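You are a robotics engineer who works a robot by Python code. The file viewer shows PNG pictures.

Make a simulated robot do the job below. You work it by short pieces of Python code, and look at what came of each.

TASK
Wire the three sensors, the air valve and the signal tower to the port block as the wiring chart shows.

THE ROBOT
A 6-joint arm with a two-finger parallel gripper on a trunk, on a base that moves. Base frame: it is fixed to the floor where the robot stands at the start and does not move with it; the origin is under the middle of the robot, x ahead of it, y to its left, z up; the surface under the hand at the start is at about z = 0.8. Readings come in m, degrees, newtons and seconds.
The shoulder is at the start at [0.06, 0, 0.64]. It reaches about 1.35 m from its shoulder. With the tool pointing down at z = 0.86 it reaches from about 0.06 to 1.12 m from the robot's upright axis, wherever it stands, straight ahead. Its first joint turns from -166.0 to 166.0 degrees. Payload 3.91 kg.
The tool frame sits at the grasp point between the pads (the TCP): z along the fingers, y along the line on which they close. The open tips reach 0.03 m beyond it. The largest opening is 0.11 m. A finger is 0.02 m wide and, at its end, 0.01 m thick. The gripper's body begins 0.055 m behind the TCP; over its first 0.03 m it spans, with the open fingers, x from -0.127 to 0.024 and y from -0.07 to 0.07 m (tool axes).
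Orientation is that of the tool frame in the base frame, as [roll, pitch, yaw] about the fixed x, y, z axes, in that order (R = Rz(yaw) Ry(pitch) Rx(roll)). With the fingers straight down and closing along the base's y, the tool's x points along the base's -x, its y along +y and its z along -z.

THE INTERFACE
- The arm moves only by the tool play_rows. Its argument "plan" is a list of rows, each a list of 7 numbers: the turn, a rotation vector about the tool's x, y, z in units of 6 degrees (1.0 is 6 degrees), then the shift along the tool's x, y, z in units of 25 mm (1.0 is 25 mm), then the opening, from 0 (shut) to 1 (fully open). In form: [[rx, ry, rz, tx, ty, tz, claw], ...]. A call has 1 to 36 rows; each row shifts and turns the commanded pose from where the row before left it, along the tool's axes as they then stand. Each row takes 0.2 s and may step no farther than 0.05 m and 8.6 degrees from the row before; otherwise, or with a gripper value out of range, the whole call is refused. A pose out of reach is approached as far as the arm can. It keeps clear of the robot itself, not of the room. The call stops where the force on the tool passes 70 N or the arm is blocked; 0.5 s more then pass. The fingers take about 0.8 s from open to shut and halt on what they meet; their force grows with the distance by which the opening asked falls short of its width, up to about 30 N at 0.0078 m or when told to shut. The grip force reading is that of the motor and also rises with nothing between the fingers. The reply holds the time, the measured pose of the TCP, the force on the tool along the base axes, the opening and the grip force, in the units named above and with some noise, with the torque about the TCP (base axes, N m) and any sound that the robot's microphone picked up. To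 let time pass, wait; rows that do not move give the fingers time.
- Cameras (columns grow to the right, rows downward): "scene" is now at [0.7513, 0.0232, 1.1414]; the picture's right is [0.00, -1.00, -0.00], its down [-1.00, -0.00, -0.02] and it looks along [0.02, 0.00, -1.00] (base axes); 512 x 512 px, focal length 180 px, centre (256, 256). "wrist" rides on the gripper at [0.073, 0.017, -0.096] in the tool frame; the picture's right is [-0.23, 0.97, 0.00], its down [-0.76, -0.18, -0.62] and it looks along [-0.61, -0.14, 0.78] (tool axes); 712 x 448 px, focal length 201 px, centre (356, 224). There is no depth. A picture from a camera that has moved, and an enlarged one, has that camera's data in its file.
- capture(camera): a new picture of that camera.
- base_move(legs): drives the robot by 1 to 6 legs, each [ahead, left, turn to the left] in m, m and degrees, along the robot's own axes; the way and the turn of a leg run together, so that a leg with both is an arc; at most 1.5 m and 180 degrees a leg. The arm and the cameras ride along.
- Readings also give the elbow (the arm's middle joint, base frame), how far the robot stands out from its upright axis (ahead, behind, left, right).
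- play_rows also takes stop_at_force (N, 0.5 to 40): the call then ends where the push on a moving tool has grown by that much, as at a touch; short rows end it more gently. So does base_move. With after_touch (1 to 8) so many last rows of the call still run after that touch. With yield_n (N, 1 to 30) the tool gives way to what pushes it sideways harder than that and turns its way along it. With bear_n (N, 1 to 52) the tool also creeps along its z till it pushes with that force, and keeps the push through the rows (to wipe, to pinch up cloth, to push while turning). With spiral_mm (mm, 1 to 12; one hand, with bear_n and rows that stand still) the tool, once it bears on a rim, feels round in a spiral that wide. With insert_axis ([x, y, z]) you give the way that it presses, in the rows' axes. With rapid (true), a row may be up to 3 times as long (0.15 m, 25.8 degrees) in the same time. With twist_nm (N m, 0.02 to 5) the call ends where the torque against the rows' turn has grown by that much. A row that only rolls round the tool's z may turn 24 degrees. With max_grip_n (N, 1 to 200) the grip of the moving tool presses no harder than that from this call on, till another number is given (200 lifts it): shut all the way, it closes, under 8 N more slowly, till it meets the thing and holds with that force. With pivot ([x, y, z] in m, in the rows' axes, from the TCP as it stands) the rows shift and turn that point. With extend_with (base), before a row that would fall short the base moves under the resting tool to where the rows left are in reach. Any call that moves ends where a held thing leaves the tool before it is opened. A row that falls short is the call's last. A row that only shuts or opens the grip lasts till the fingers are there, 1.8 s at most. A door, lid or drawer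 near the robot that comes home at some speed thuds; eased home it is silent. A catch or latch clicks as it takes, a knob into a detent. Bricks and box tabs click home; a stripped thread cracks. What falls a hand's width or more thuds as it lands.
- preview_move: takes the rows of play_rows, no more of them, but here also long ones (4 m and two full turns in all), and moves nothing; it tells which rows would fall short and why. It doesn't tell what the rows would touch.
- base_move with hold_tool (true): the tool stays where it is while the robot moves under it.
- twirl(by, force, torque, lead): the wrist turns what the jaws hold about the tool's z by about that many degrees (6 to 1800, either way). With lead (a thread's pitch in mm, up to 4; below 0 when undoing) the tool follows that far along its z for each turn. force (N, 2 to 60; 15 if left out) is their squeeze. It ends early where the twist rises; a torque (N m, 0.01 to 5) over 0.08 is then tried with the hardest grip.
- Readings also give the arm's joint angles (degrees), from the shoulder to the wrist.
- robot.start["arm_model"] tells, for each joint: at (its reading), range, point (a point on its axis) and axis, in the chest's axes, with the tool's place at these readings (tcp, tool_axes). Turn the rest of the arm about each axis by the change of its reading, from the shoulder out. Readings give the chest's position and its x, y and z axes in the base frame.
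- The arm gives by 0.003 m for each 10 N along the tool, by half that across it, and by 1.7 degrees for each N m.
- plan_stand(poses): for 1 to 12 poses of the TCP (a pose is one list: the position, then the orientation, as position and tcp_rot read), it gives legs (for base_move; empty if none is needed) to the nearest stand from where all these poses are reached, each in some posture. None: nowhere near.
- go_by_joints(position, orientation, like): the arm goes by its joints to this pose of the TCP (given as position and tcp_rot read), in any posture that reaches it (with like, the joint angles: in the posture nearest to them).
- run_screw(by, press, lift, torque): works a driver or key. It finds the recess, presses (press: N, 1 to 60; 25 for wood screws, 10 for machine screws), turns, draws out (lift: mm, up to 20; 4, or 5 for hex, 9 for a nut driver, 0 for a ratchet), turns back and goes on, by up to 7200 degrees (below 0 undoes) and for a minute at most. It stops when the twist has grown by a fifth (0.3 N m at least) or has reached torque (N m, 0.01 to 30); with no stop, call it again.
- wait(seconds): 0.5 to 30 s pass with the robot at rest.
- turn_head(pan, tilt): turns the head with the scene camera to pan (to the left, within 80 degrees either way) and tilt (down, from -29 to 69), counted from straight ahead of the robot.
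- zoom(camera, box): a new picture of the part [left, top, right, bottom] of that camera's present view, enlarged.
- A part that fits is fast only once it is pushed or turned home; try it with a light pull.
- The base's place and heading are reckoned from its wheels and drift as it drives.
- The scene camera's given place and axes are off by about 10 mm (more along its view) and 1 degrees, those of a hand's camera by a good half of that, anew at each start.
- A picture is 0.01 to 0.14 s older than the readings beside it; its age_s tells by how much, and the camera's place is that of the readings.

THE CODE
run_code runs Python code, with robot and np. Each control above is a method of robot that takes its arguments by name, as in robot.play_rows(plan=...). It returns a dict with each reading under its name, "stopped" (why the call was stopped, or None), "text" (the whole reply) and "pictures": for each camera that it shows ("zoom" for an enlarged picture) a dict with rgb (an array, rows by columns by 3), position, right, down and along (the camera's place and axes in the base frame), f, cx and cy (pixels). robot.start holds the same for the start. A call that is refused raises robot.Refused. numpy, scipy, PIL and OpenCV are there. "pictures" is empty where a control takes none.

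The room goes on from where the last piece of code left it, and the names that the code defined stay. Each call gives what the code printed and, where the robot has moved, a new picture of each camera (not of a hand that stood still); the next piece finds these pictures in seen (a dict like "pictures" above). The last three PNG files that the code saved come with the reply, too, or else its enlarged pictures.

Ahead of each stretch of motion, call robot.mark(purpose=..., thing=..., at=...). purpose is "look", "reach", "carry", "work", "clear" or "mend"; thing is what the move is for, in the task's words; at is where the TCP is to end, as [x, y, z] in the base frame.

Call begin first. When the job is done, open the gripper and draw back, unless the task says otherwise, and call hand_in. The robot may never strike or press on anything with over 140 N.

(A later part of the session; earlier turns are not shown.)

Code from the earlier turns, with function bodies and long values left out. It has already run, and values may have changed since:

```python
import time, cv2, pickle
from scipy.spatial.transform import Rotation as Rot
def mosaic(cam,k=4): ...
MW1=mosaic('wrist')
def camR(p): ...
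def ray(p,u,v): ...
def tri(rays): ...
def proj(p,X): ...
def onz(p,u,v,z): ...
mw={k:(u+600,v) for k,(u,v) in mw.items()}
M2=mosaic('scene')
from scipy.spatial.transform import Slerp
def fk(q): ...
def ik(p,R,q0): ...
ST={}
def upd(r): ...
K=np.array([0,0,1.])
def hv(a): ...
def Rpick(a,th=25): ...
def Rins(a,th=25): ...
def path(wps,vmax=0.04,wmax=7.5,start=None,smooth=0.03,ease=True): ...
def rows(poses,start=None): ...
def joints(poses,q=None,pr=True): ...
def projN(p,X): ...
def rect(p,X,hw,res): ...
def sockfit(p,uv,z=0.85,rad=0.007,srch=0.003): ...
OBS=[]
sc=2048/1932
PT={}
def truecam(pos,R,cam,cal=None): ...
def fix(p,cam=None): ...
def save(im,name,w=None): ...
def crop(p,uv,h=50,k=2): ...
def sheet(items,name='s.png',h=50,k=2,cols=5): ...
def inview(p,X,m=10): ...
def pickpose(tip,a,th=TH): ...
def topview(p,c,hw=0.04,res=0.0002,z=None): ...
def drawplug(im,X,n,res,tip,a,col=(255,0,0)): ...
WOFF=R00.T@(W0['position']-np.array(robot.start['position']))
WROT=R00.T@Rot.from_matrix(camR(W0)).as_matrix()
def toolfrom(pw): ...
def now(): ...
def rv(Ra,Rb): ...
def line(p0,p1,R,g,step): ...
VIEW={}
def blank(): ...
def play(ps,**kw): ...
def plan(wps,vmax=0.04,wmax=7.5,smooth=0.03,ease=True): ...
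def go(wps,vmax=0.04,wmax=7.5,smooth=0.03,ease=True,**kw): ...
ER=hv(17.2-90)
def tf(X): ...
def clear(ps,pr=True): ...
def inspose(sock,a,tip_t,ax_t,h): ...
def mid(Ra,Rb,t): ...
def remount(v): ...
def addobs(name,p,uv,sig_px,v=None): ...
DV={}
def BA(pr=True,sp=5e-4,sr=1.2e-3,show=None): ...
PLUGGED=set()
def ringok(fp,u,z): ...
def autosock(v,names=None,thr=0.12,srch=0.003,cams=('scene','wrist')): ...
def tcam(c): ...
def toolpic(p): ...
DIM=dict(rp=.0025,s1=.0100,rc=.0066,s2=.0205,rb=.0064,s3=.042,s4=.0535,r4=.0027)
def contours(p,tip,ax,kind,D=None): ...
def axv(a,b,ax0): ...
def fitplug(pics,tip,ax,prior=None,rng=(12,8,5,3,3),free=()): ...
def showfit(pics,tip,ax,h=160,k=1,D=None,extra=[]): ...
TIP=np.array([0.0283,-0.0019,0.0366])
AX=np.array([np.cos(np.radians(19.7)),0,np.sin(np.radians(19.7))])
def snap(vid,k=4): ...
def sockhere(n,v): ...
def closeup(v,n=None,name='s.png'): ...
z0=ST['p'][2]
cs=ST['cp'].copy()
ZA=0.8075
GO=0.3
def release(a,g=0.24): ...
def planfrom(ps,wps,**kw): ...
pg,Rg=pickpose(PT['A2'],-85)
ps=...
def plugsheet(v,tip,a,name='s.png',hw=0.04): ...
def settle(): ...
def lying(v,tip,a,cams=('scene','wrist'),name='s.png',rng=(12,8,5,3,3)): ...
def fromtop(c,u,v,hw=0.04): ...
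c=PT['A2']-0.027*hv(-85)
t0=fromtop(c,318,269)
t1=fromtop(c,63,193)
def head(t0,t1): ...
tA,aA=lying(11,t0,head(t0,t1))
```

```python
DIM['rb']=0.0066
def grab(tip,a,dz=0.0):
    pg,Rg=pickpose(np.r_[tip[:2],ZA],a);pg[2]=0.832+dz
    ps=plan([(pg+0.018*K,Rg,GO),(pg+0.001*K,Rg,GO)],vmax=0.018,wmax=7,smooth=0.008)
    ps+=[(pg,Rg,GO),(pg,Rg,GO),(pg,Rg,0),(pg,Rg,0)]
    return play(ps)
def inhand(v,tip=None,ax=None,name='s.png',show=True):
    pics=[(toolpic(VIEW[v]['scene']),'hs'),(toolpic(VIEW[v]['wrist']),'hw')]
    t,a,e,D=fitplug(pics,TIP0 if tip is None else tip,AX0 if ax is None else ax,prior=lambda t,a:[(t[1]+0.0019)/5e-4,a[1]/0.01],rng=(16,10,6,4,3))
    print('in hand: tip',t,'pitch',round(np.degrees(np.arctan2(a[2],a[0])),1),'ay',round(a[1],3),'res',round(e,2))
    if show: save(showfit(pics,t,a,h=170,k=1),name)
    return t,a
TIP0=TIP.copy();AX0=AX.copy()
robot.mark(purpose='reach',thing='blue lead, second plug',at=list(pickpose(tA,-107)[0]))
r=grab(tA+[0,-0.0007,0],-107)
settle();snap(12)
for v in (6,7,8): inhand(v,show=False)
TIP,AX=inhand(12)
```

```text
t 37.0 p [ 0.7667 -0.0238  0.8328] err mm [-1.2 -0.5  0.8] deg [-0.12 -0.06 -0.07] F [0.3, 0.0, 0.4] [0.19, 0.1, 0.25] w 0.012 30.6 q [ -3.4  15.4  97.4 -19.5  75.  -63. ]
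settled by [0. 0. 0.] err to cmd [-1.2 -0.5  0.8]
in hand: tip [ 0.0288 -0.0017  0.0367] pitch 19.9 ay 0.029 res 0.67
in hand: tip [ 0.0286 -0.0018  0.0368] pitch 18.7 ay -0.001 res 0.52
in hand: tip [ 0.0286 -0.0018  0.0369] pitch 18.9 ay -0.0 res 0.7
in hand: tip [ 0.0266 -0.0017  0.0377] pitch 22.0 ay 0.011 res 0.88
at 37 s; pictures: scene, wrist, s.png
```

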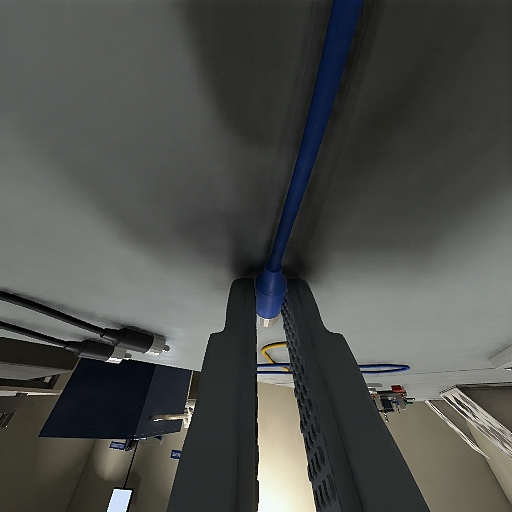

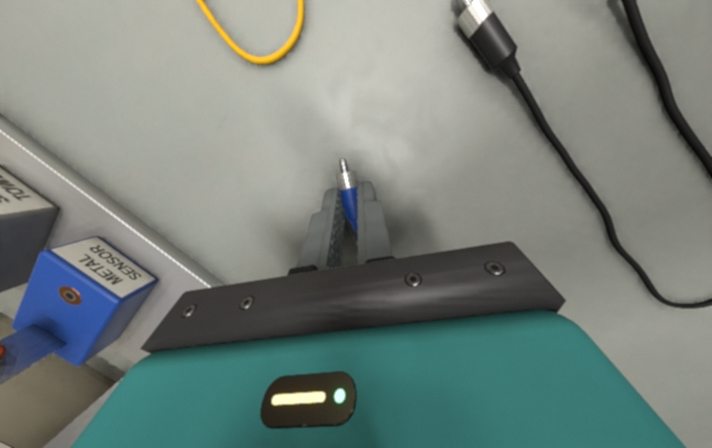

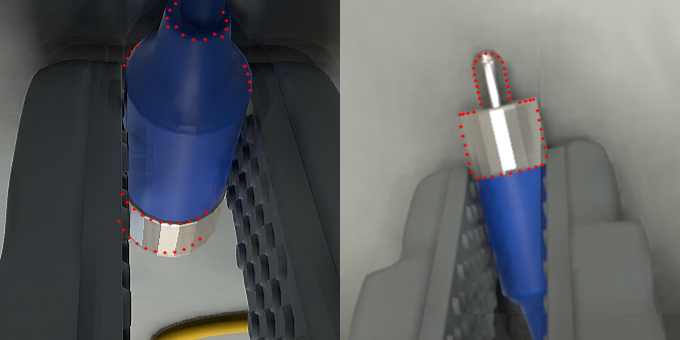

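```python
AX[1]=0;AX/=np.linalg.norm(AX);AH=4
ph,Rh=inspose(PT['AIR'],AH,TIP,AX,0.022);print(ph)
R0=ST['cR']
wps=[(ST['cp']+[0,0.01,0.05],R0,0),(np.array([0.775,0.2,0.935]),mid(R0,Rh,0.5),0),(ph-0.03*hv(AH)+[0,-0.015,0.03],mid(R0,Rh,0.88),0),(ph,Rh,0)]
ps=plan(wps,wmax=6,vmax=0.035);ps+=[ps[-1]];Q=joints(ps);clear(ps);print(np.round(Q[:,3:]).T)
print(robot.preview_move(plan=rows(ps,(ST['cp'],ST['cR'])))['text'])
```

```text
[0.8225 0.3419 0.9048]
n 23 end [ -30.   11.  108. -102.   24.  114.] min [ -30.    5.   94. -102.   19.  -63.] max [ -4.  16. 108.  -4.  78. 114.] maxstep [ 2.  2.  1. 19.  5. 23.]
clear {'head': (48, 0), 'body': (86, 0), 'wcam': (55, 21), 'fing': (11, 0), 'tip': (17, 0)}
[[ -19.  -19.  -17.  -14.  -12.   -9.   -7.   -6.   -5.   -4.   -4.   -5.   -6.   -9.  -14.  -22.  -34.  -50.  -68.  -87.  -98. -102. -102.]
 [  76.   78.   78.   76.   73.   70.   66.   63.   58.   54.   50.   45.   40.   35.   30.   25.   22.   20.   19.   21.   23.   24.   24.]
 [ -63.  -63.  -62.  -58.  -54.  -50.  -46.  -42.  -37.  -32.  -27.  -21.  -15.   -8.    2.   14.   30.   50.   72.   95.  108.  114.  114.]]
every row is in reach
at 37 s; pictures: scene, wrist
```

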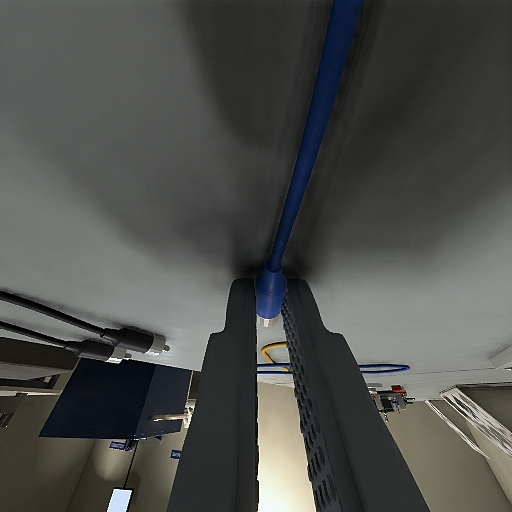

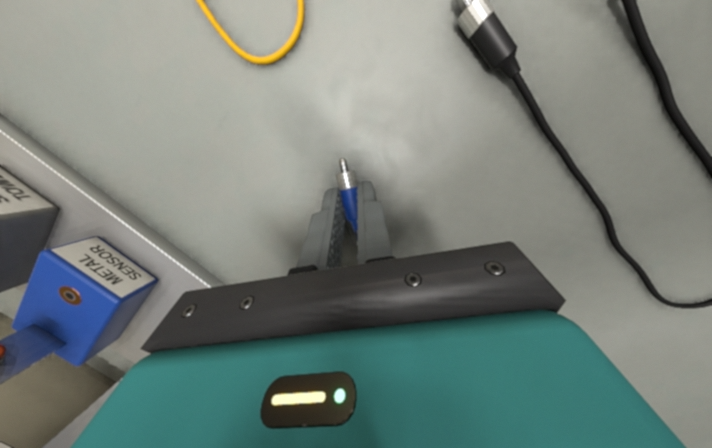

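```python
def smoothplan(wps,start=None,vmax=0.04,wmax=7,jmax=13,smooth=0.03,q0=None):
    st=start or (ST['cp'],ST['cR'],ST['g'])
    d=[st]+path(wps,vmax/4,wmax/4,start=st,smooth=smooth,ease=False)
    Q=joints(d,q=q0,pr=False)
    ds=[max(np.linalg.norm(d[i+1][0]-d[i][0])/vmax,np.degrees(Rot.from_matrix(d[i][1].T@d[i+1][1]).magnitude())/wmax,np.abs(Q[i+1]-Q[i]).max()/jmax,1e-4) for i in range(len(d)-1)]
    s=np.r_[0,np.cumsum(ds)];n=int(np.ceil(s[-1]+2));w=np.ones(n)
    if n>=4: w[0]=w[-1]=0.33;w[1]=w[-2]=0.7
    ss=np.clip(np.cumsum(w)/w.sum()*s[-1],0,s[-1]);sl=Slerp(s,Rot.from_matrix([x[1] for x in d]));P=np.array([x[0] for x in d]);G=[x[2] for x in d]
    return [(np.array([np.interp(x,s,P[:,k]) for k in range(3)]),sl(x).as_matrix(),float(np.interp(x,s,G))) for x in ss]
def check(ps):
    Q=joints(ps);clear(ps);print(robot.preview_move(plan=rows(ps,(ST['cp'],ST['cR'])))['text']);return Q
AH=3
ph,Rh=inspose(PT['AIR'],AH,TIP,AX,0.022)
wps=[(ST['cp']+[0,0.005,0.05],R0,0),(np.array([0.76,0.12,0.93]),Rins(-25,35),0),(np.array([0.775,0.30,0.935]),Rins(-2,22),0),(ph,Rh,0)]
ps=smoothplan(wps);ps+=[ps[-1]];Q=check(ps)
robot.mark(purpose='carry',thing='blue lead, second plug, to the air valve',at=list(ph-0.031*K))
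r=play(ps);settle();snap(13)
TIP,AX=inhand(13,TIP,AX);autosock(13);BA(sp=1.2e-3,show=['AIR','GATE','PHOTO'])
```

```text
n 27 end [ -30.   11.  108. -101.   26.  113.] min [ -30.    1.   95. -101.   26.  -63.] max [ -4.  16. 113. -12.  78. 113.] maxstep [ 3.  3.  2.  8.  4. 13.]
clear {'head': (50, 0), 'body': (88, 0), 'wcam': (55, 25), 'fing': (13, 0), 'tip': (19, 0)}
every row is in reach
t 43.3 p [0.8209 0.3435 0.9046] err mm [-1.6  1.2 -0.2] deg [-0.37 -0.05 -0.23] F [-0.8, -0.9, -0.9]  w 0.012 29.6 q [ -30.4   11.   108.3 -100.4   26.2  112.3]
settled by [0. 0. 0.] err to cmd [-1.6  1.2 -0.2]
in hand: tip [ 0.0271 -0.0016  0.0371] pitch 19.1 ay -0.001 res 0.68
s13 IN1 [0.7 4.7] 0.008; s13 IN2 [-0.4  4.5] 0.009; s13 IN3 [-2.9  4.6] 0.009; s13 SAFE [-5.1  4.8] 0.015; s13 GATE [10.8  1.9] 0.008; w13 GATE [-11.   -7.8] 0.042; 
rms 0.58 worst [('OUT3', 'scene7', array([2.1, 0.5])), ('B1', 'MW4', array([-2.1, -0.4])), ('A1', 'M4', array([-1.9, -0.4]))]
scene [ -5.2   1.6 -12.1] [ 0.46  0.92 -0.58] sd [0.9 0.4 0.4] [0.1  0.05 0.03]
wrist [ 2.   2.  -2.4] [ 0.85 -0.04 -0.22] sd [0.9 0.6 0.4] [0.1  0.05 0.05]
AIR [0.8475 0.3416 0.8439] [0.9 1.2 1.1]
GATE [0.8239 0.4178 0.8443] [0.8 1.3 1. ]
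view 3 [-0.3  0.2 -0.4] [-0.02  0.12 -0.01]
view 4 [ 0.4 -0.8 -0.8] [ 0.01 -0.03 -0.03]
view 5 [-0.   0.8 -0.2] [0.   0.   0.01]
view 7 [-0.  -0.4 -0.7] [ 0.01  0.01 -0.  ]
view 8 [-1.3  0.2  0.9] [-0.03 -0.01  0.05]
view 13 [-0.   0.4  1.2] [-0.04 -0.01 -0.  ]
at 43 s; pictures: scene, wrist, s.png
```

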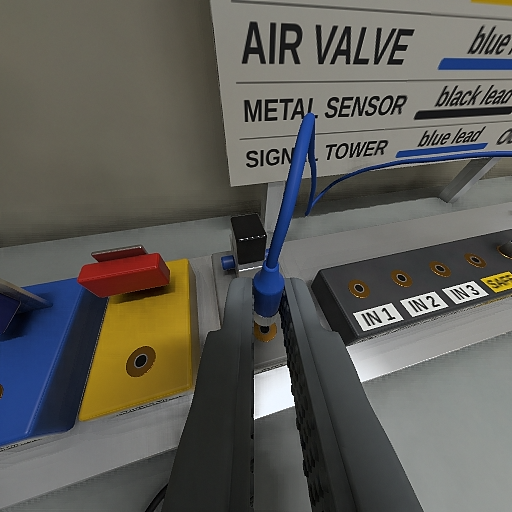

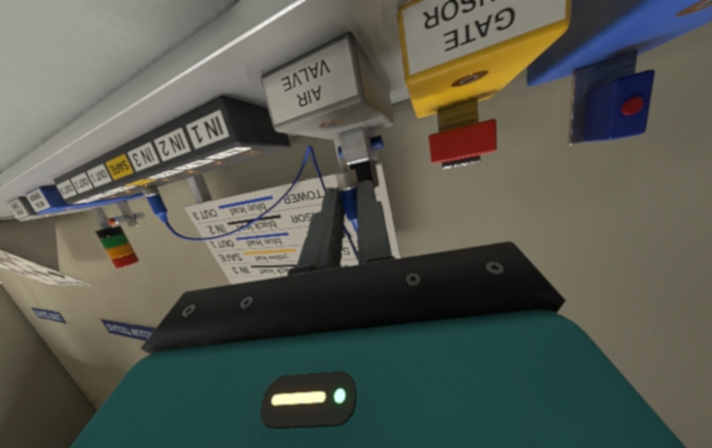

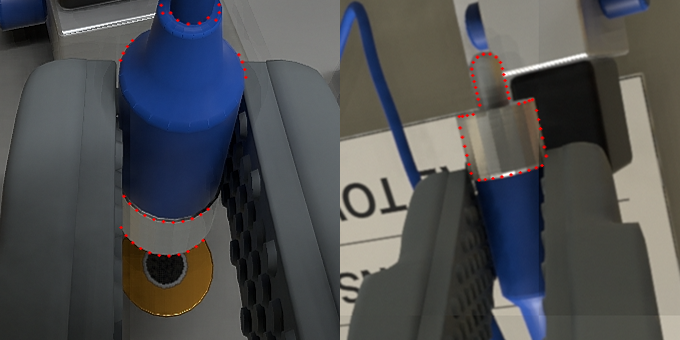

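```python
def halffit(fp,X,a,rad=0.0075,srch=0.003,a0=-100,a1=100):
    """socket centre from the half of its rings that faces the hand (heading a)"""
    res=0.0001;im,n=rect(fp,X,rad+srch+0.003,res);im=cv2.GaussianBlur(im.astype(np.float32),(0,0),1.5)
    rr=np.arange(15,0.0092/res,1.5);dx=[];dy=[]
    for r_ in rr:
        lo=max(a0,-55) if r_*res>0.0045 else a0
        hi=min(a1,55) if r_*res>0.0045 else a1
        aa=np.radians(a+180+np.linspace(lo,hi,30));dx.append(-r_*np.sin(aa));dy.append(-r_*np.cos(aa))
    dx=np.float32(dx);dy=np.float32(dy)
    def cost(c):
        s=cv2.remap(im,dx+np.float32(n+c[0]),dy+np.float32(n+c[1]),cv2.INTER_LINEAR)
        return s.var(1).mean()/(s.reshape(-1,3).var(0).mean()+20)
    m=int(srch/res);b=min((cost((i,j)),i,j) for i in range(-m,m+1,3) for j in range(-m,m+1,3));c=np.array(b[1:],float)
    for st in (1,0.4):
        b=min((cost(c+st*np.array([i,j])),i,j) for i in range(-3,4) for j in range(-3,4));c=c+st*np.array(b[1:])
    return X+np.array([-c[1]*res,-c[0]*res,0]),b[0]
def aim(v,n,a,half=True):
    p=VIEW[v]['scene'];fp=fix(p);X0=sockhere(n,v)
    if half and not any(o['n']==n and o['pic']=='scene'+str(v) for o in OBS):
        X,c=halffit(fp,X0,a);print('half fit moved mm',np.round((X-X0)*1e3,1),'cost',round(c,3))
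        if c<0.1: addobs(n,p,proj(fp,X),1.2);BA(pr=False,sp=1.2e-3)
    SK=sockhere(n,v);d=SK-(VIEW[v]['p']+VIEW[v]['R']@TIP);print('socket - tip mm',np.round(d*1e3,1),'tilt',np.round(np.degrees((VIEW[v]['R']@AX)[:2]),1))
    out=[]
    for c in('scene','wrist'):
        fp=fix(VIEW[v][c]);c0=proj(fp,SK+0.008*K);im=crop(fp,c0,110,2).copy()
        aa=np.linspace(0,2*np.pi,24,endpoint=False)
        for rr in(0.003,0.008):
            for u in (projN(fp,SK+rr*np.stack([np.cos(aa),np.sin(aa),0*aa],-1))-c0+110)*2-.5: cv2.circle(im,tuple(np.round(u*16).astype(int)),16,(0,255,0),-1,cv2.LINE_AA,4)
        out.append(im)
    save(np.hstack(out),'s2.png');return d
d=aim(13,'AIR',AH)
```

```text
half fit moved mm [ 0.1 -0.   0. ] cost 0.188
socket - tip mm [  2.3  -1.6 -22.9] tilt [-2.9 -0.6]
at 43 s; pictures: s2.png
```

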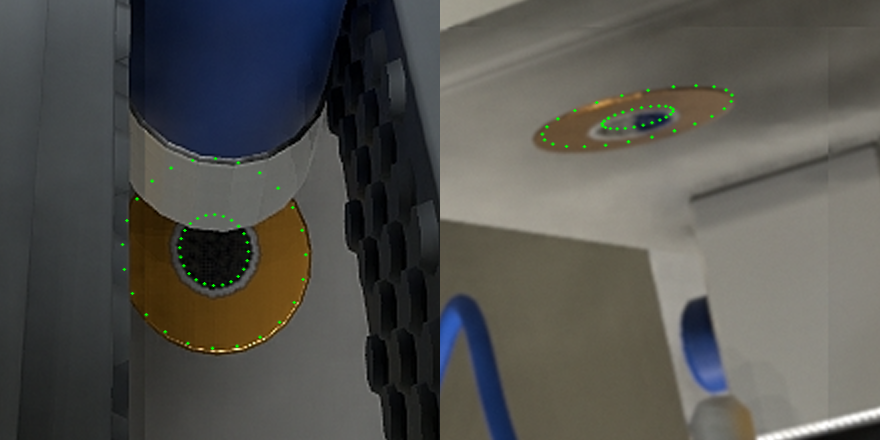

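```python
def insert(v,n,a,F=22):
    V=VIEW[v];SK=sockhere(n,v)
    pt,Rt=inspose(SK,a,TIP,AX,0.0)          # wanted reading, tip at the mouth
    dp=ST['cp']-V['p'];dR=ST['cR']@V['R'].T   # commanded minus read, at the hover
    c0=pt+dp;R=dR@Rt
    robot.mark(purpose='work',thing='plug into '+n,at=list(pt-0.0095*K))
    ps=plan([(c0+0.003*K,R,0)],vmax=0.008,ease=False);ps+=[ps[-1]]*2
    play(ps);e=SK-(ST['p']+ST['R']@TIP);print('socket - tip',np.round(e*1e3,1))
    c0=c0+0.7*np.r_[e[:2],0]
    r=play([(c0+0.002*K,R,0)]+line(c0+0.002*K,c0-0.025*K,R,0,0.0014),stop_at_force=F)
    dep=(SK-(ST['p']+ST['R']@TIP));print('depth',np.round(dep*1e3,1))
    ok='snap' in r['text'] and dep[2]>0.008
    if ok: pull(n)
    return ok
def pull(n):
    z0=ST['p'][2];cs=ST['cp'].copy()
    robot.mark(purpose='work',thing='plug in '+n+', light pull',at=list(ST['p']+0.0005*K))
    ps=line(cs,cs+0.0024*K,ST['cR'],0,0.0012);ps+=[ps[-1]]*3
    play(ps);print('rose mm',round((ST['p'][2]-z0)*1e3,1))
AX=AX0.copy()
ok=insert(13,'AIR',AH);print(ok)
def quick(name='s.png'):
    a=robot.zoom(camera='scene',box=[220,265,310,355])['pictures']['zoom']['rgb'];b=robot.zoom(camera='wrist',box=[285,140,415,222])['pictures']['zoom']['rgb']
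    save(np.hstack([cv2.resize(a,(320,320),interpolation=cv2.INTER_AREA),cv2.resize(b,(508,320),interpolation=cv2.INTER_AREA)]),name)
quick()
```

```text
t 44.5 p [0.8212 0.3415 0.8836] err mm [-2.1  1.2 -0.3] deg [-0.45  0.15 -0.01] F [-0.3, 0.0, -0.1] [-0.5, 0.0, -0.56] w 0.012 30.1 q [ -30.1   12.   110.4 -111.4   27.3  123.4]
socket - tip [ 0.6 -0.  -2.8]
t 48.4 p [0.8208 0.3409 0.8721] err mm [-2.9  0.6 16.2] deg [-0.07 -0.73  0.13] F [-2.7, 1.0, 4.5]  w 0.0121 29.6 q [ -30.1   12.5  111.4 -115.6   28.1  128.1]
  > heard: snap
  > stopped in row 17: the force on the tool changed by as much as was asked; the commanded pose now lies on the row's line, as far along as the tool got
depth [0.4 0.2 8.3]
t 49.4 p [0.8212 0.3407 0.8724] err mm [-2.5  0.4 -2.1] deg [ 0.   -0.13  0.31] F [-0.6, 2.8, -1.4] [-0.91, 3.54, -0.72] w 0.0121 29.7 q [ -30.    12.4  111.3 -114.5   27.4  127. ]
rose mm 0.3
True
at 49 s; pictures: scene, wrist, s.png
```

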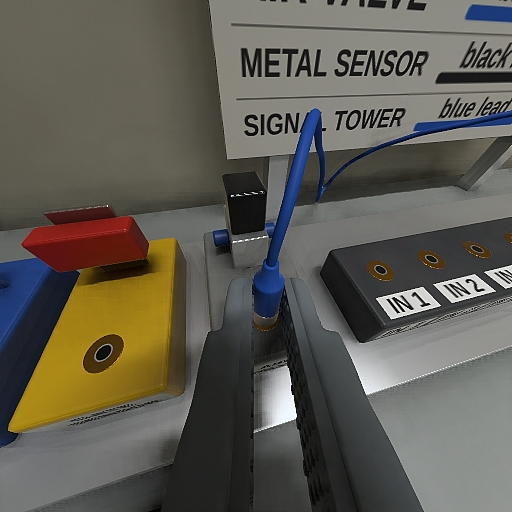

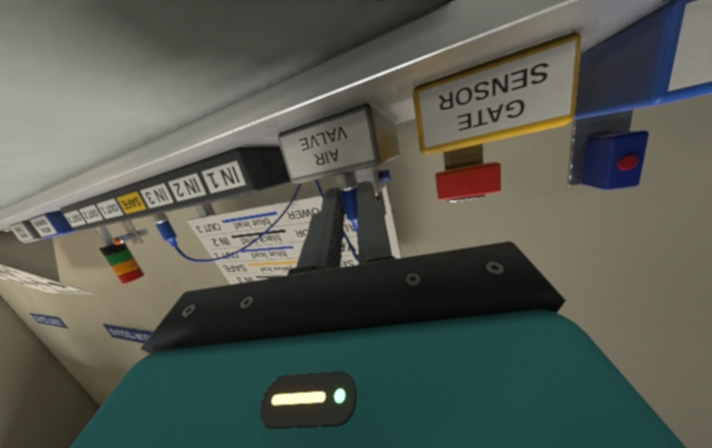

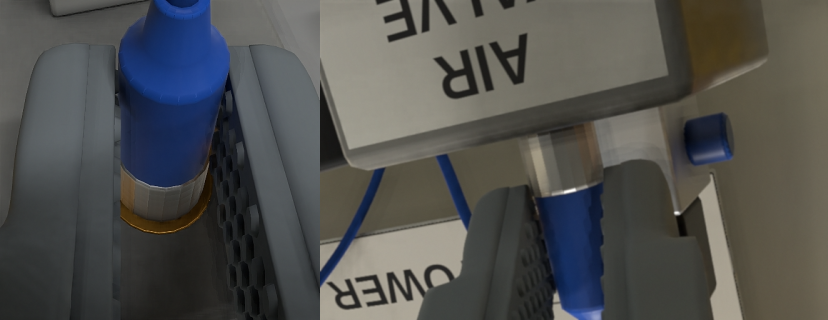

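```python
z0=ST['p'][2];cs=ST['cp'].copy()
r=play([(cs+0.0015*K,ST['cR'],0)]*4);print('rose',(ST['p'][2]-z0)*1e3)
def pull(n):
    z0=ST['p'][2];cs=ST['cp'].copy();h=np.clip(0.0012+0.00025*ST['r']['ft_force'][2]+max(0,z0-cs[2]),0.002,0.004)+0.0008
    robot.mark(purpose='work',thing='plug in '+n+', light pull',at=list(ST['p']+0.0005*K))
    ps=line(cs,cs+h*K,ST['cR'],0,0.0016);ps+=[ps[-1]]*3
    play(ps);print('rose mm',round((ST['p'][2]-z0)*1e3,1))
f2=fix(M2)
for n,t,b in(('C1',(187,962),(162,878)),('C2',(294,984),(277,902))):
    t=onz(f2,t[0]*sc,t[1]*sc,ZA);b=onz(f2,b[0]*sc,b[1]*sc,ZA);print(n,t,b,np.linalg.norm(t-b),head(t,b))
ims=[]
im,X,n,res=topview(M2,[0.53,0.43],hw=0.08,res=0.0004);save(im,'s.png')
```

```text
t 50.3 p [0.8213 0.3407 0.8726] err mm [-2.4  0.4 -3.4] deg [0.02 0.27 0.3 ] F [-2.3, 3.3, -4.7] [-2.55, 3.76, -3.99] w 0.0121 29.7 q [ -30.    12.3  111.1 -113.9   27.1  126.4]
rose 0.200000000000089
C1 [0.4991 0.4711 0.8075] [0.5511 0.4563 0.8075] 0.05409484324500294 164.17629349221482
C2 [0.4849 0.4169 0.8075] [0.5377 0.4016 0.8075] 0.05494923713197481 163.91524800122545
at 50 s; pictures: scene, wrist, s.png
```

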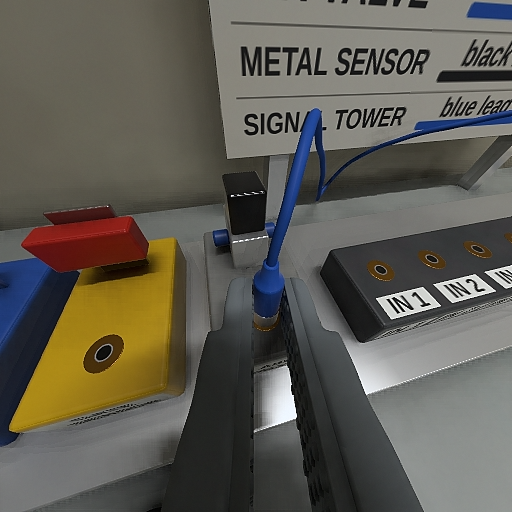

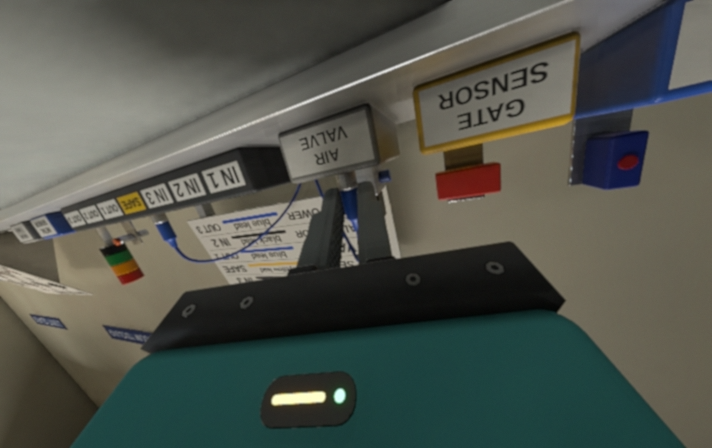

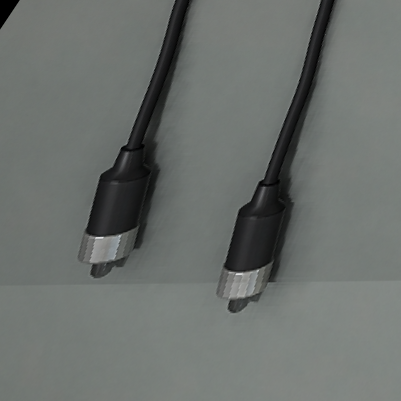

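```python
PLUGGED.add('AIR')
def leave(a,tip,b,via=None,g=0.22,hz=0.06,what='',nxt='',dry=False,back=0.04):
    pg,Rg=pickpose(np.r_[tip[:2],ZA],b)
    ps=release(a,g);c=ps[-1][0];R0=ST['cR']
    p1=c-back*hv(a)+0.02*K
    wps=[(p1,R0,g)]+(via if via is not None else [(0.25*p1+0.75*pg+(0.05+hz*0.75)*K,mid(R0,Rg,0.8),GO)])+[(pg+hz*K,Rg,GO)]
    ps=ps+smoothplan(wps,start=ps[-1],smooth=0.02);ps+=[ps[-1]]
    check(ps)
    if dry: return ps
    robot.mark(purpose='clear',thing=what,at=list(p1))
    k=4+next(i for i,x in enumerate(ps[4:]) if np.linalg.norm(x[0]-c)>0.03)
    if len(ps)<=36:
        robot.mark(purpose='reach',thing=nxt+' (after letting go of '+what+')',at=list(pg));play(ps)
    else:
        play(ps[:k]);robot.mark(purpose='reach',thing=nxt,at=list(pg));play(ps[k:])
    settle()
tC1=np.array([0.4991,0.4711,ZA])
leave(AH,tC1,164.2,what='blue lead in the air valve',nxt='black lead, first plug')
snap(14);autosock(14);BA(pr=False,sp=1.2e-3)
t,a=lying(14,tC1,164.2)
```

```text
n 23 end [-39.  12.  96.  16.  84.  52.] min [ -39.    6.   93. -114.   27.   49.] max [-30.  13. 114.  16.  84. 126.] maxstep [ 1.  2.  2. 12.  6. 11.]
clear {'head': (98, 21), 'body': (68, 0), 'wcam': (20, 0), 'fing': (10, 0), 'tip': (-9, 0)}
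every row is in reach
t 55.2 p [0.5362 0.461  0.8914] err mm [ 0.2  0.3 -2.2] deg [-0.26 -0.24  0.07] F [0.2, -0.6, -0.6]  w 0.0331 0.0 q [-39.3  11.3  96.7  15.9  83.9  51.7]
settled by [0. 0. 0.] err to cmd [ 0.2  0.3 -2.2]

tip [0.4999 0.4697 0.8078] heading 165.3 pitch 1.4 res 0.57
at 55 s; pictures: scene, wrist, s.png
```

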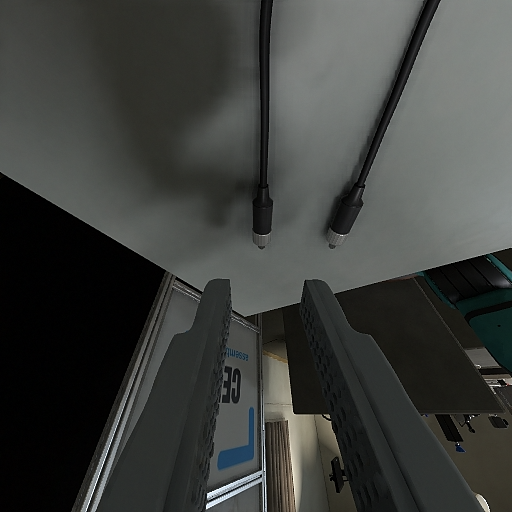

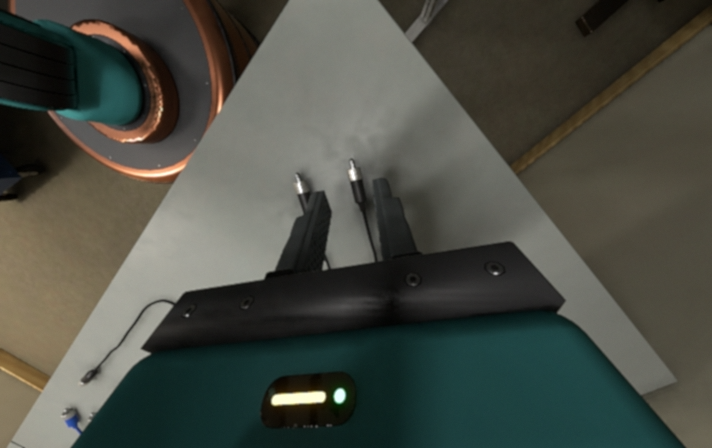

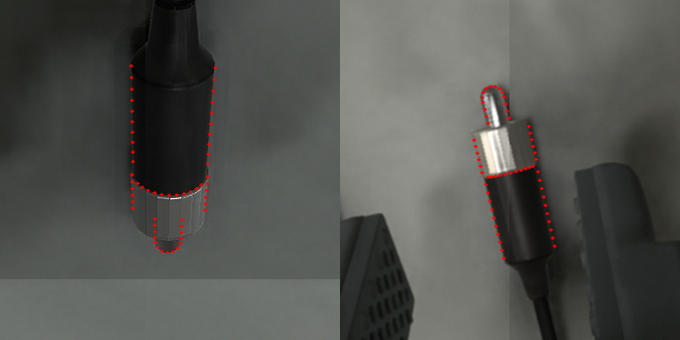

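```python
GT=np.array([-0.002,-0.0015,0.027]);TIP0=np.array([0.0284,-0.0018,0.0368])
robot.mark(purpose='reach',thing='black lead, first plug',at=list(pickpose(t,165)[0]))
r=grab(t,165,dz=0.0004)
PT['PHOTO']=onz(fix(MW1),*mw['PHOTO'],0.8445);print(PT['PHOTO'],PT['GATE']-0.08*ER)
if 0.0105<r['gripper_width']<0.0145:
    TIP,AX=TIP0.copy(),AX0.copy();AH=12;R0=ST['cR']
    ph,Rh=inspose(PT['PHOTO'],AH,TIP,AX,0.025)
    wps=[(ST['cp']+[0.005,0,0.05],R0,0),(np.array([0.65,0.485,0.93]),mid(R0,Rh,0.7),0),(ph-0.04*hv(AH)+0.02*K,Rh,0),(ph,Rh,0)]
    ps=smoothplan(wps);ps+=[ps[-1]];Q=check(ps)
    robot.mark(purpose='carry',thing='black lead, first plug, to the photo sensor',at=list(ph-0.034*K))
    r=play(ps);settle();snap(15)
    TIP,AX=inhand(15,TIP,AX);autosock(15);BA(pr=False,sp=1.2e-3);d=aim(15,'PHOTO',AH)
```

```text
t 57.5 p [0.5367 0.4613 0.831 ] err mm [-0.7  0.1 -1.4] deg [-0.05 -0.19 -0.2 ] F [0.5, 0.0, 0.8] [-0.46, 0.19, 0.47] w 0.0124 30.0 q [-39.1  13.1 100.8  16.4  78.2  49.3]
[0.7977 0.4929 0.8445] [0.8002 0.4943 0.8443]
n 19 end [ -41.   14.  105. -103.   28.  116.] min [ -46.    7.   96. -103.   28.   49.] max [-39.  14. 107.  16.  82. 116.] maxstep [ 1.  2.  2. 13.  5. 10.]
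clear {'head': (50, 0), 'body': (88, 0), 'wcam': (53, 17), 'fing': (14, 0), 'tip': (19, 0)}
every row is in reach
t 61.6 p [0.7726 0.4882 0.9082] err mm [-0.2 -1.2 -0.4] deg [-0.06 -0.22 -0.18] F [0.4, -0.9, -0.2]  w 0.0123 30.2 q [ -40.7   13.7  105.3 -103.9   27.9  115.9]
settled by [0. 0. 0.] err to cmd [-0.2 -1.2 -0.4]
in hand: tip [ 0.0282 -0.0015  0.0363] pitch 18.5 ay 0.0 res 0.95
s15 GATE [4.7 2.3] 0.008; 
half fit moved mm [2.7 0.7 0. ] cost 0.147
socket - tip mm [  0.2   0.8 -24.9] tilt [-0.9 -0.3]
at 62 s; pictures: scene, wrist, s.png, s2.png
```

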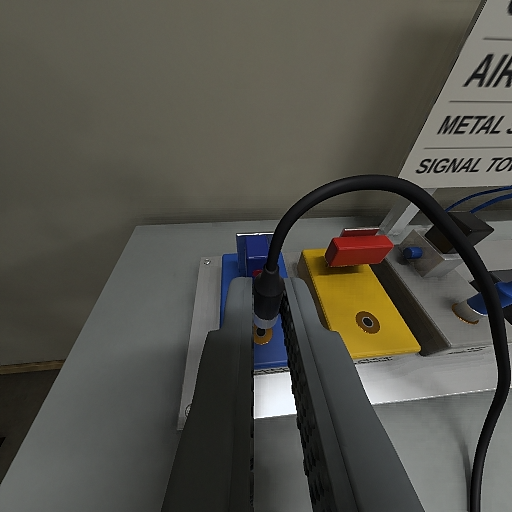

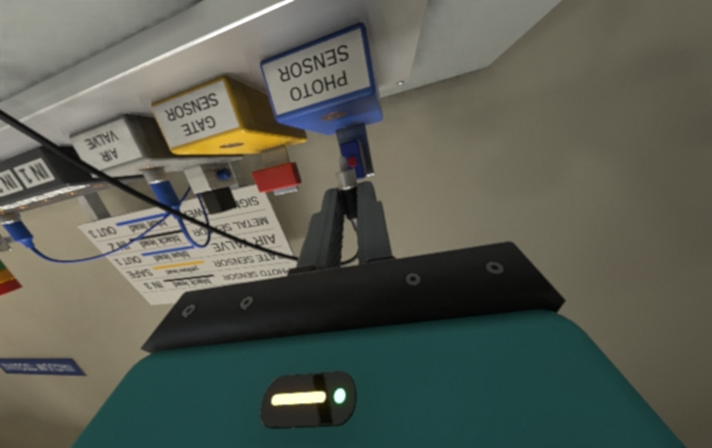

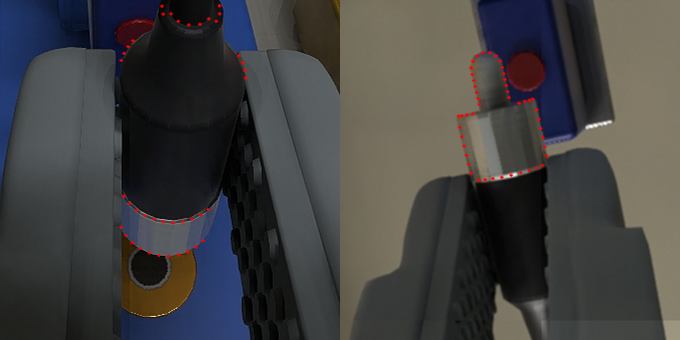

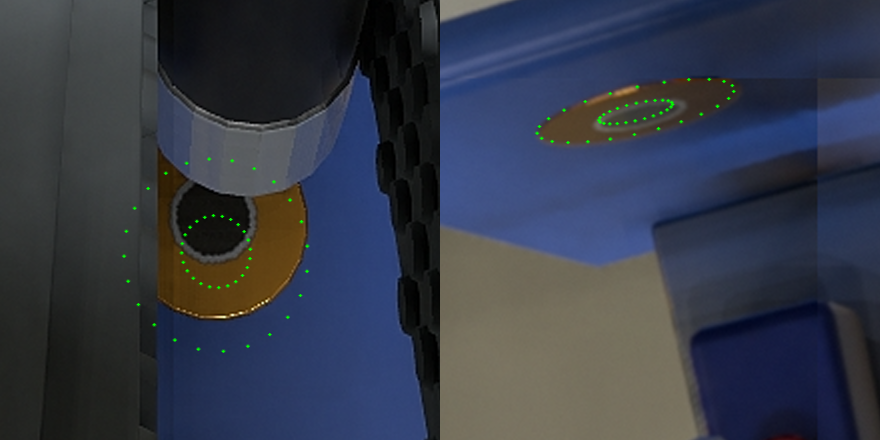

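```python
def aim(v,n,a,thr=0.25):
    X0=sockhere(n,v)
    for c in('scene','wrist'):
        p=VIEW[v][c];fp=fix(p)
        if any(o['n']==n and o['pic']==c+str(v) for o in OBS): continue
        if c=='scene':
            X,cs=halffit(fp,X0,a);u=proj(fp,X)
        else: u,cs=sockfit(fp,proj(fp,X0),z=X0[2],rad=0.0095,srch=0.006)
        print(c,'fit moved px',np.round(u-proj(fp,X0),1),'cost',round(cs,3))
        if cs<thr: addobs(n,p,u,1.2)
    BA(pr=False,sp=1.2e-3)
    SK=sockhere(n,v);d=SK-(VIEW[v]['p']+VIEW[v]['R']@TIP);print('socket - tip mm',np.round(d*1e3,1),'tilt',np.round(np.degrees((VIEW[v]['R']@AX)[:2]),1),'DV',np.round(DV[v][:3]*1e3,1))
    out=[]
    for c in('scene','wrist'):
        fp=fix(VIEW[v][c]);c0=proj(fp,SK+0.004*K);im=crop(fp,c0,80,2).copy()
        aa=np.linspace(0,2*np.pi,24,endpoint=False)
        for rr in(0.003,0.0083):
            for u in (projN(fp,SK+rr*np.stack([np.cos(aa),np.sin(aa),0*aa],-1))-c0+80)*2-.5: cv2.circle(im,tuple(np.round(u*16).astype(int)),16,(0,255,0),-1,cv2.LINE_AA,4)
        out.append(im)
    save(np.hstack(out),'s2.png');return d
d=aim(15,'PHOTO',AH)
```

```text
scene fit moved px [ -1.3 -16.8] cost 0.147
wrist fit moved px [1.6 1.4] cost 0.598
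socket - tip mm [  3.1   1.5 -25.8] tilt [-0.9 -0.3] DV [-0.1  0.5  0.5]
at 62 s; pictures: s2.png
```

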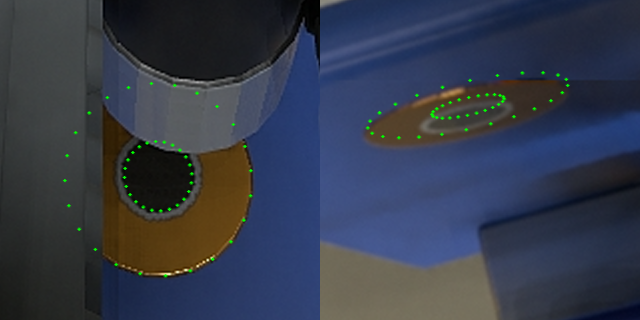

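```python
fp=fix(VIEW[15]['wrist']);X0=sockhere('PHOTO',15);u,cs=sockfit(fp,proj(fp,X0),z=X0[2],rad=0.0095,srch=0.006);print(u-proj(fp,X0))
addobs('PHOTO',VIEW[15]['wrist'],u,1.5);BA(pr=False,sp=1.2e-3);print(PT['PHOTO'])
AX=AX0.copy()
ok=insert(15,'PHOTO',AH);print(ok);quick()
```

```text
[-8.7096 -6.4275]
[0.8003 0.4936 0.8438]
t 62.8 p [0.7765 0.4903 0.8838] err mm [ 0.1 -0.1 -1. ] deg [-0.08 -0.43 -0.27] F [-0.4, -0.8, -0.8] [-0.27, 0.04, -0.36] w 0.0123 30.3 q [ -40.6   15.   106.3 -108.2   28.4  120.7]
socket - tip [-0.4 -1.1 -2.5]
t 66.5 p [0.7767 0.4897 0.8724] err mm [ 0.6  0.  15.6] deg [ 0.18 -0.98  0.11] F [0.5, 1.9, 4.3]  w 0.0123 29.9 q [ -40.5   15.5  107.2 -112.    28.8  124.7]
  > heard: snap
  > stopped in row 16: the force on the tool changed by as much as was asked; the commanded pose now lies on the row's line, as far along as the tool got
depth [-1.  -0.8  8.6]
t 67.6 p [0.7771 0.4897 0.8727] err mm [ 1.   0.  -2.8] deg [ 0.18 -0.37  0.38] F [0.3, 4.1, -2.5] [0.5, 3.59, -1.67] w 0.0123 30.0 q [ -40.4   15.3  107.1 -111.    28.1  123.7]
rose mm 0.3
True
at 68 s; pictures: scene, wrist, s.png
```

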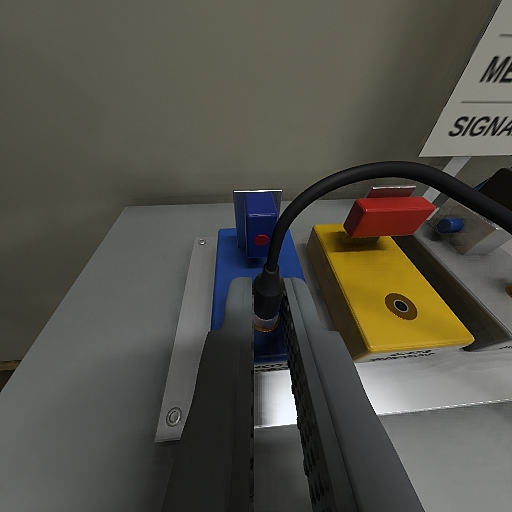

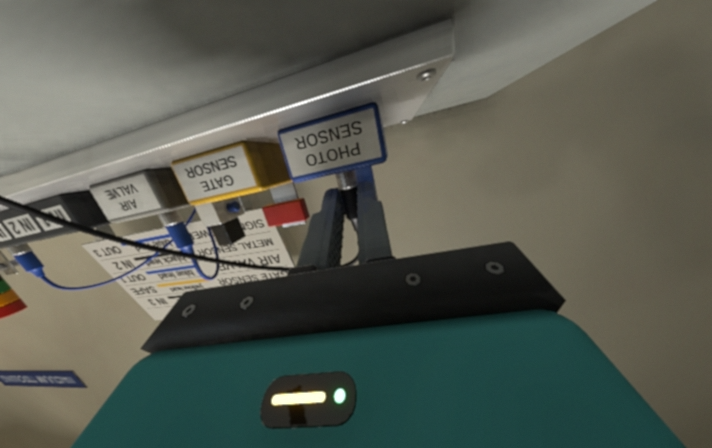

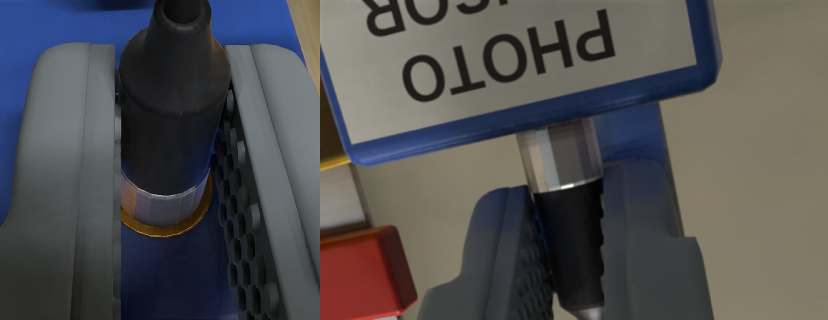

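```python
OBS[:]=[o for o in OBS if not(o['n']=='PHOTO' and o['pic']=='wrist15')]
PLUGGED.add('PHOTO')
def pull(n):
    z0=ST['p'][2];cs=ST['cp'].copy();h=np.clip(0.0028+0.00035*ST['r']['ft_force'][2],0.0028,0.0046)
    robot.mark(purpose='work',thing='plug in '+n+', light pull',at=list(ST['p']+0.0005*K))
    ps=line(cs,cs+h*K,ST['cR'],0,0.0016);ps+=[ps[-1]]*3
    play(ps);print('rose mm',round((ST['p'][2]-z0)*1e3,1))
def release(a,g=0.24):
    c=np.r_[ST['cp'][:2],ST['p'][2]+0.0008];R=ST['cR']
    return [(c,R,0.08),(c,R,g),(c,R,g),(c-0.006*hv(a)+0.002*K,R,g)]
tC2=np.array([0.4855,0.416,ZA])
leave(AH,tC2,164,hz=0.075,what='black lead in the photo sensor',nxt='black lead, second plug')
snap(16)
plugsheet(16,tC2,164,hw=0.06)
```

```text
n 23 end [-36.   7. 100.  16.  85.  49.] min [ -43.    6.   95. -110.   28.   48.] max [-36.  16. 110.  16.  85. 122.] maxstep [ 1.  2.  2. 12.  6. 10.]
clear {'head': (113, 0), 'body': (68, 0), 'wcam': (19, 0), 'fing': (9, 0), 'tip': (-11, 0)}
every row is in reach
t 72.5 p [0.5226 0.4068 0.9073] err mm [-0.2 -0.1 -1.3] deg [-0.02 -0.41  0.17] F [0.0, 0.3, 1.0]  w 0.0337 0.0 q [-36.3   6.8 100.6  15.5  84.9  49. ]
settled by [0. 0. 0.] err to cmd [-0.2 -0.1 -1.3]
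at 72 s; pictures: scene, wrist, s.png
```

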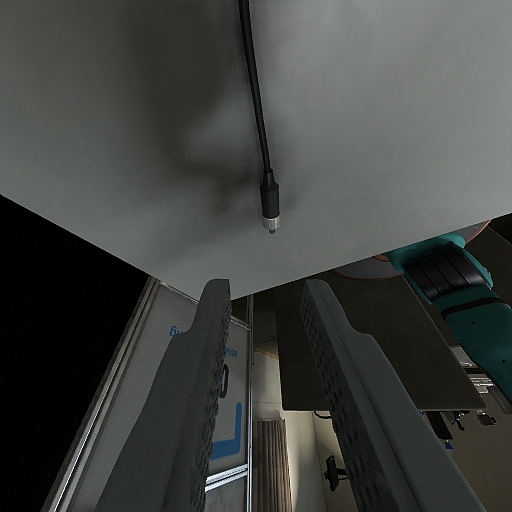

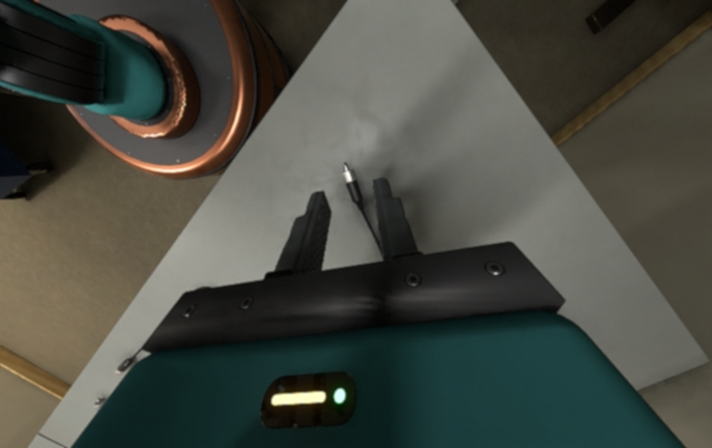

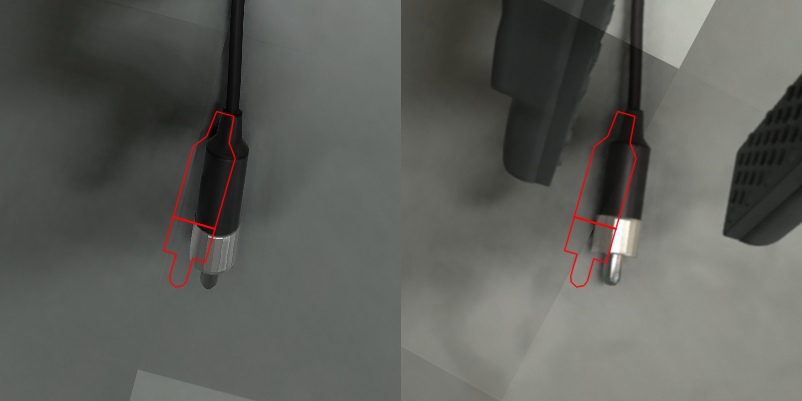

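```python
c=tC2-0.027*hv(164);t0=fromtop(c,211,286,0.06);t1=fromtop(c,233,111,0.06)
t,a=lying(16,t0,head(t0,t1))
robot.mark(purpose='reach',thing='black lead, second plug',at=list(pickpose(t,a)[0]))
r=grab(t,a,dz=0.0004)
def aim(v,n,a,thr=0.25):
    X0=sockhere(n,v);p=VIEW[v]['scene'];fp=fix(p)
    if not any(o['n']==n and o['pic']=='scene'+str(v) for o in OBS):
        X,cs=halffit(fp,X0,a);u=proj(fp,X);print('fit moved px',np.round(u-proj(fp,X0),1),'cost',round(cs,3))
        if cs<thr: addobs(n,p,u,1.2)
    BA(pr=False,sp=1.2e-3)
    SK=sockhere(n,v);d=SK-(VIEW[v]['p']+VIEW[v]['R']@TIP);print('socket - tip mm',np.round(d*1e3,1),'tilt',np.round(np.degrees((VIEW[v]['R']@AX)[:2]),1),'DV',np.round(DV[v][:3]*1e3,1))
    out=[]
    for c in('scene','wrist'):
        fp=fix(VIEW[v][c]);c0=proj(fp,SK+0.004*K);im=crop(fp,c0,85,2).copy()
        aa=np.linspace(0,2*np.pi,24,endpoint=False)
        for rr in(0.003,0.0083):
            for u in (projN(fp,SK+rr*np.stack([np.cos(aa),np.sin(aa),0*aa],-1))-c0+85)*2-.5: cv2.circle(im,tuple(np.round(u*16).astype(int)),16,(0,255,0),-1,cv2.LINE_AA,4)
        out.append(im)
    return np.hstack(out)
def hoverlook(v,n,a):
    global TIP,AX
    settle();snap(v);TIP,AX=inhand(v,show=False);autosock(v);BA(pr=False,sp=1.2e-3);im=aim(v,n,a)
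    pics=[(toolpic(VIEW[v]['scene']),'hs'),(toolpic(VIEW[v]['wrist']),'hw')]
    save(np.hstack([showfit(pics,TIP,AX,h=170,k=1),im]),'s.png')
if 0.0105<r['gripper_width']<0.0145:
    TIP,AX=TIP0.copy(),AX0.copy();AH=30;R0=ST['cR']
    ph,Rh=inspose(PT['IN3'],AH,TIP,AX,0.025)
    wps=[(ST['cp']+[0.005,0,0.05],R0,0),(np.array([0.68,0.24,0.93]),Rins(30,55),0),(ph-0.06*hv(AH)+0.02*K,Rins(30,24),0),(ph,Rh,0)]
    ps=smoothplan(wps);ps+=[ps[-1]];Q=check(ps)
    robot.mark(purpose='carry',thing='black lead, second plug, to IN 3',at=list(ph-0.034*K))
    r=play(ps);hoverlook(17,'IN3',AH)
```

```text
tip [0.4861 0.4064 0.8078] heading 171.7 pitch 1.2 res 0.49
t 75.2 p [0.5243 0.402  0.832 ] err mm [-0.  -0.4 -0.4] deg [-0.2  -0.07  0.23] F [-0.2, -0.2, 0.5] [0.15, 0.1, 0.32] w 0.0128 29.7 q [-36.5   9.5 105.6  13.9  79.7  40.2]
n 22 end [  -7.   12.  108.  111.   23. -121.] min [ -36.   -3.  102.    1.   20. -121.] max [ -6.  12. 113. 111.  83.  41.] maxstep [ 3.  3.  2. 13.  7. 13.]
clear {'head': (50, 0), 'body': (88, 0), 'wcam': (53, 20), 'fing': (14, 0), 'tip': (19, 0)}
every row is in reach
t 80.7 p [0.8864 0.1731 0.9073] err mm [ 0.8 -0.2 -0.9] deg [-0.12 -0.07  0.02] F [0.0, 0.1, -0.9]  w 0.0127 29.7 q [  -6.7   11.3  108.5  110.4   23.6 -120.6]
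settled by [0. 0. 0.] err to cmd [ 0.8 -0.2 -0.9]
in hand: tip [ 0.0269 -0.0014  0.036 ] pitch 19.2 ay 0.004 res 0.92
s17 IN1 [12.3 -4.3] 0.007; s17 IN2 [10.1 -4.4] 0.007; s17 IN3 [ 7.4 -4.9] 0.042; s17 OUT2 [-6.6 -7.2] 0.007; w17 SAFE [-7.4 -1.4] 0.063; 
socket - tip mm [  1.3  -0.4 -27. ] tilt [-0.5 -0.2] DV [-1.5  0.5  1. ]
at 81 s; pictures: scene, wrist, s.png
```

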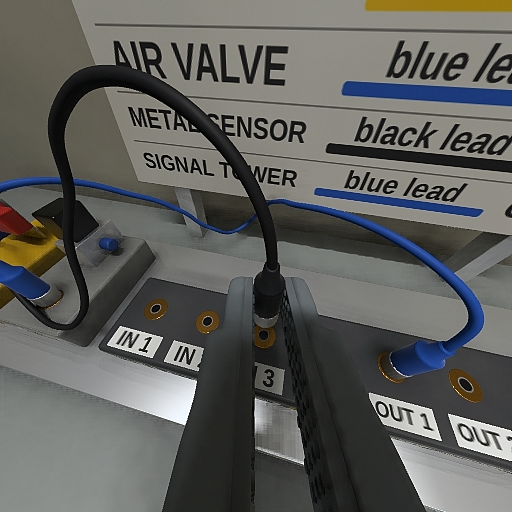

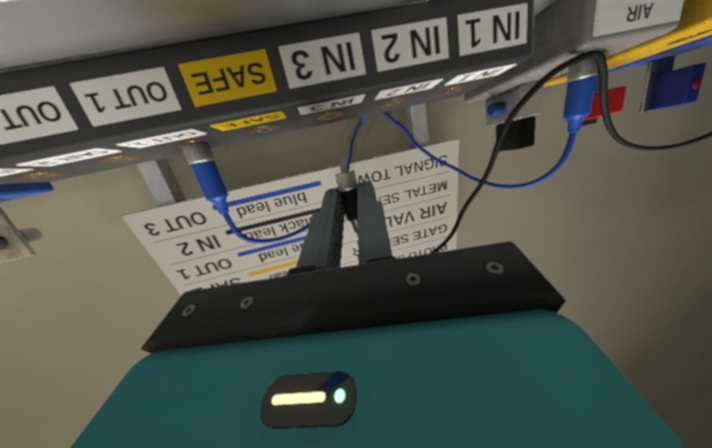

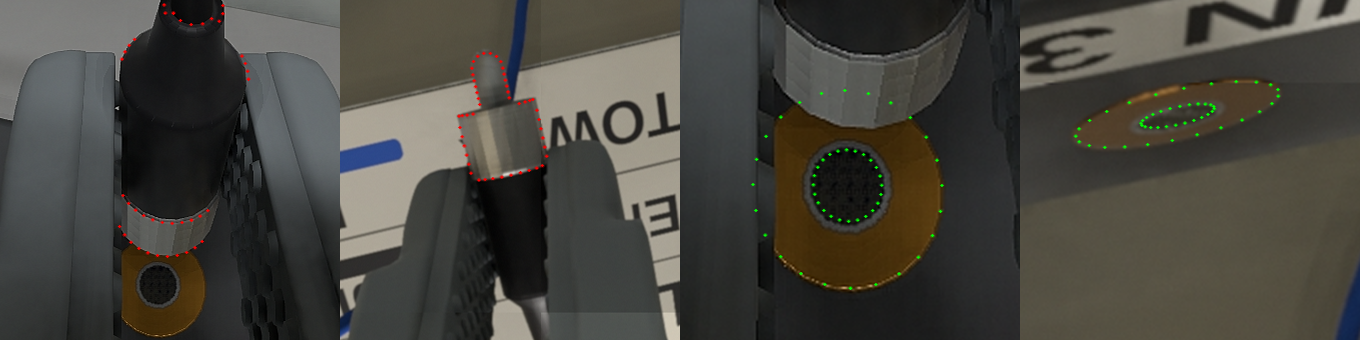

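```python
AX=AX0.copy()
ok=insert(17,'IN3',AH);print(ok);quick()
```

```text
t 81.9 p [0.8856 0.1729 0.8851] err mm [-1.3  0.1  0.8] deg [-0.23 -0.02  0.34] F [-0.3, -1.1, -0.2] [-0.16, -0.11, -0.19] w 0.0127 30.1 q [  -6.6   12.4  109.7  114.9   24.5 -125.6]
socket - tip [ 2.2 -0.3 -4.7]
t 86.1 p [0.8871 0.174  0.8714] err mm [-1.4  1.5 15.1] deg [ 0.38 -0.59  0.29] F [-4.1, 2.3, 1.9]  w 0.0127 29.8 q [  -6.5   13.1  110.7  119.6   26.  -130.2]
  > heard: snap
  > stopped in row 18: the force on the tool changed by as much as was asked; the commanded pose now lies on the row's line, as far along as the tool got
depth [ 0.4 -1.8  8.6]
t 87.3 p [0.8867 0.1749 0.8732] err mm [-1.8  2.4 -1.7] deg [-0.06  0.31  0.08] F [-6.2, 3.7, -6.3] [-5.64, 3.12, -5.11] w 0.0127 30.1 q [  -6.6   13.   110.3  116.7   24.9 -127.2]
rose mm 1.8
True
at 87 s; pictures: scene, wrist, s.png
```

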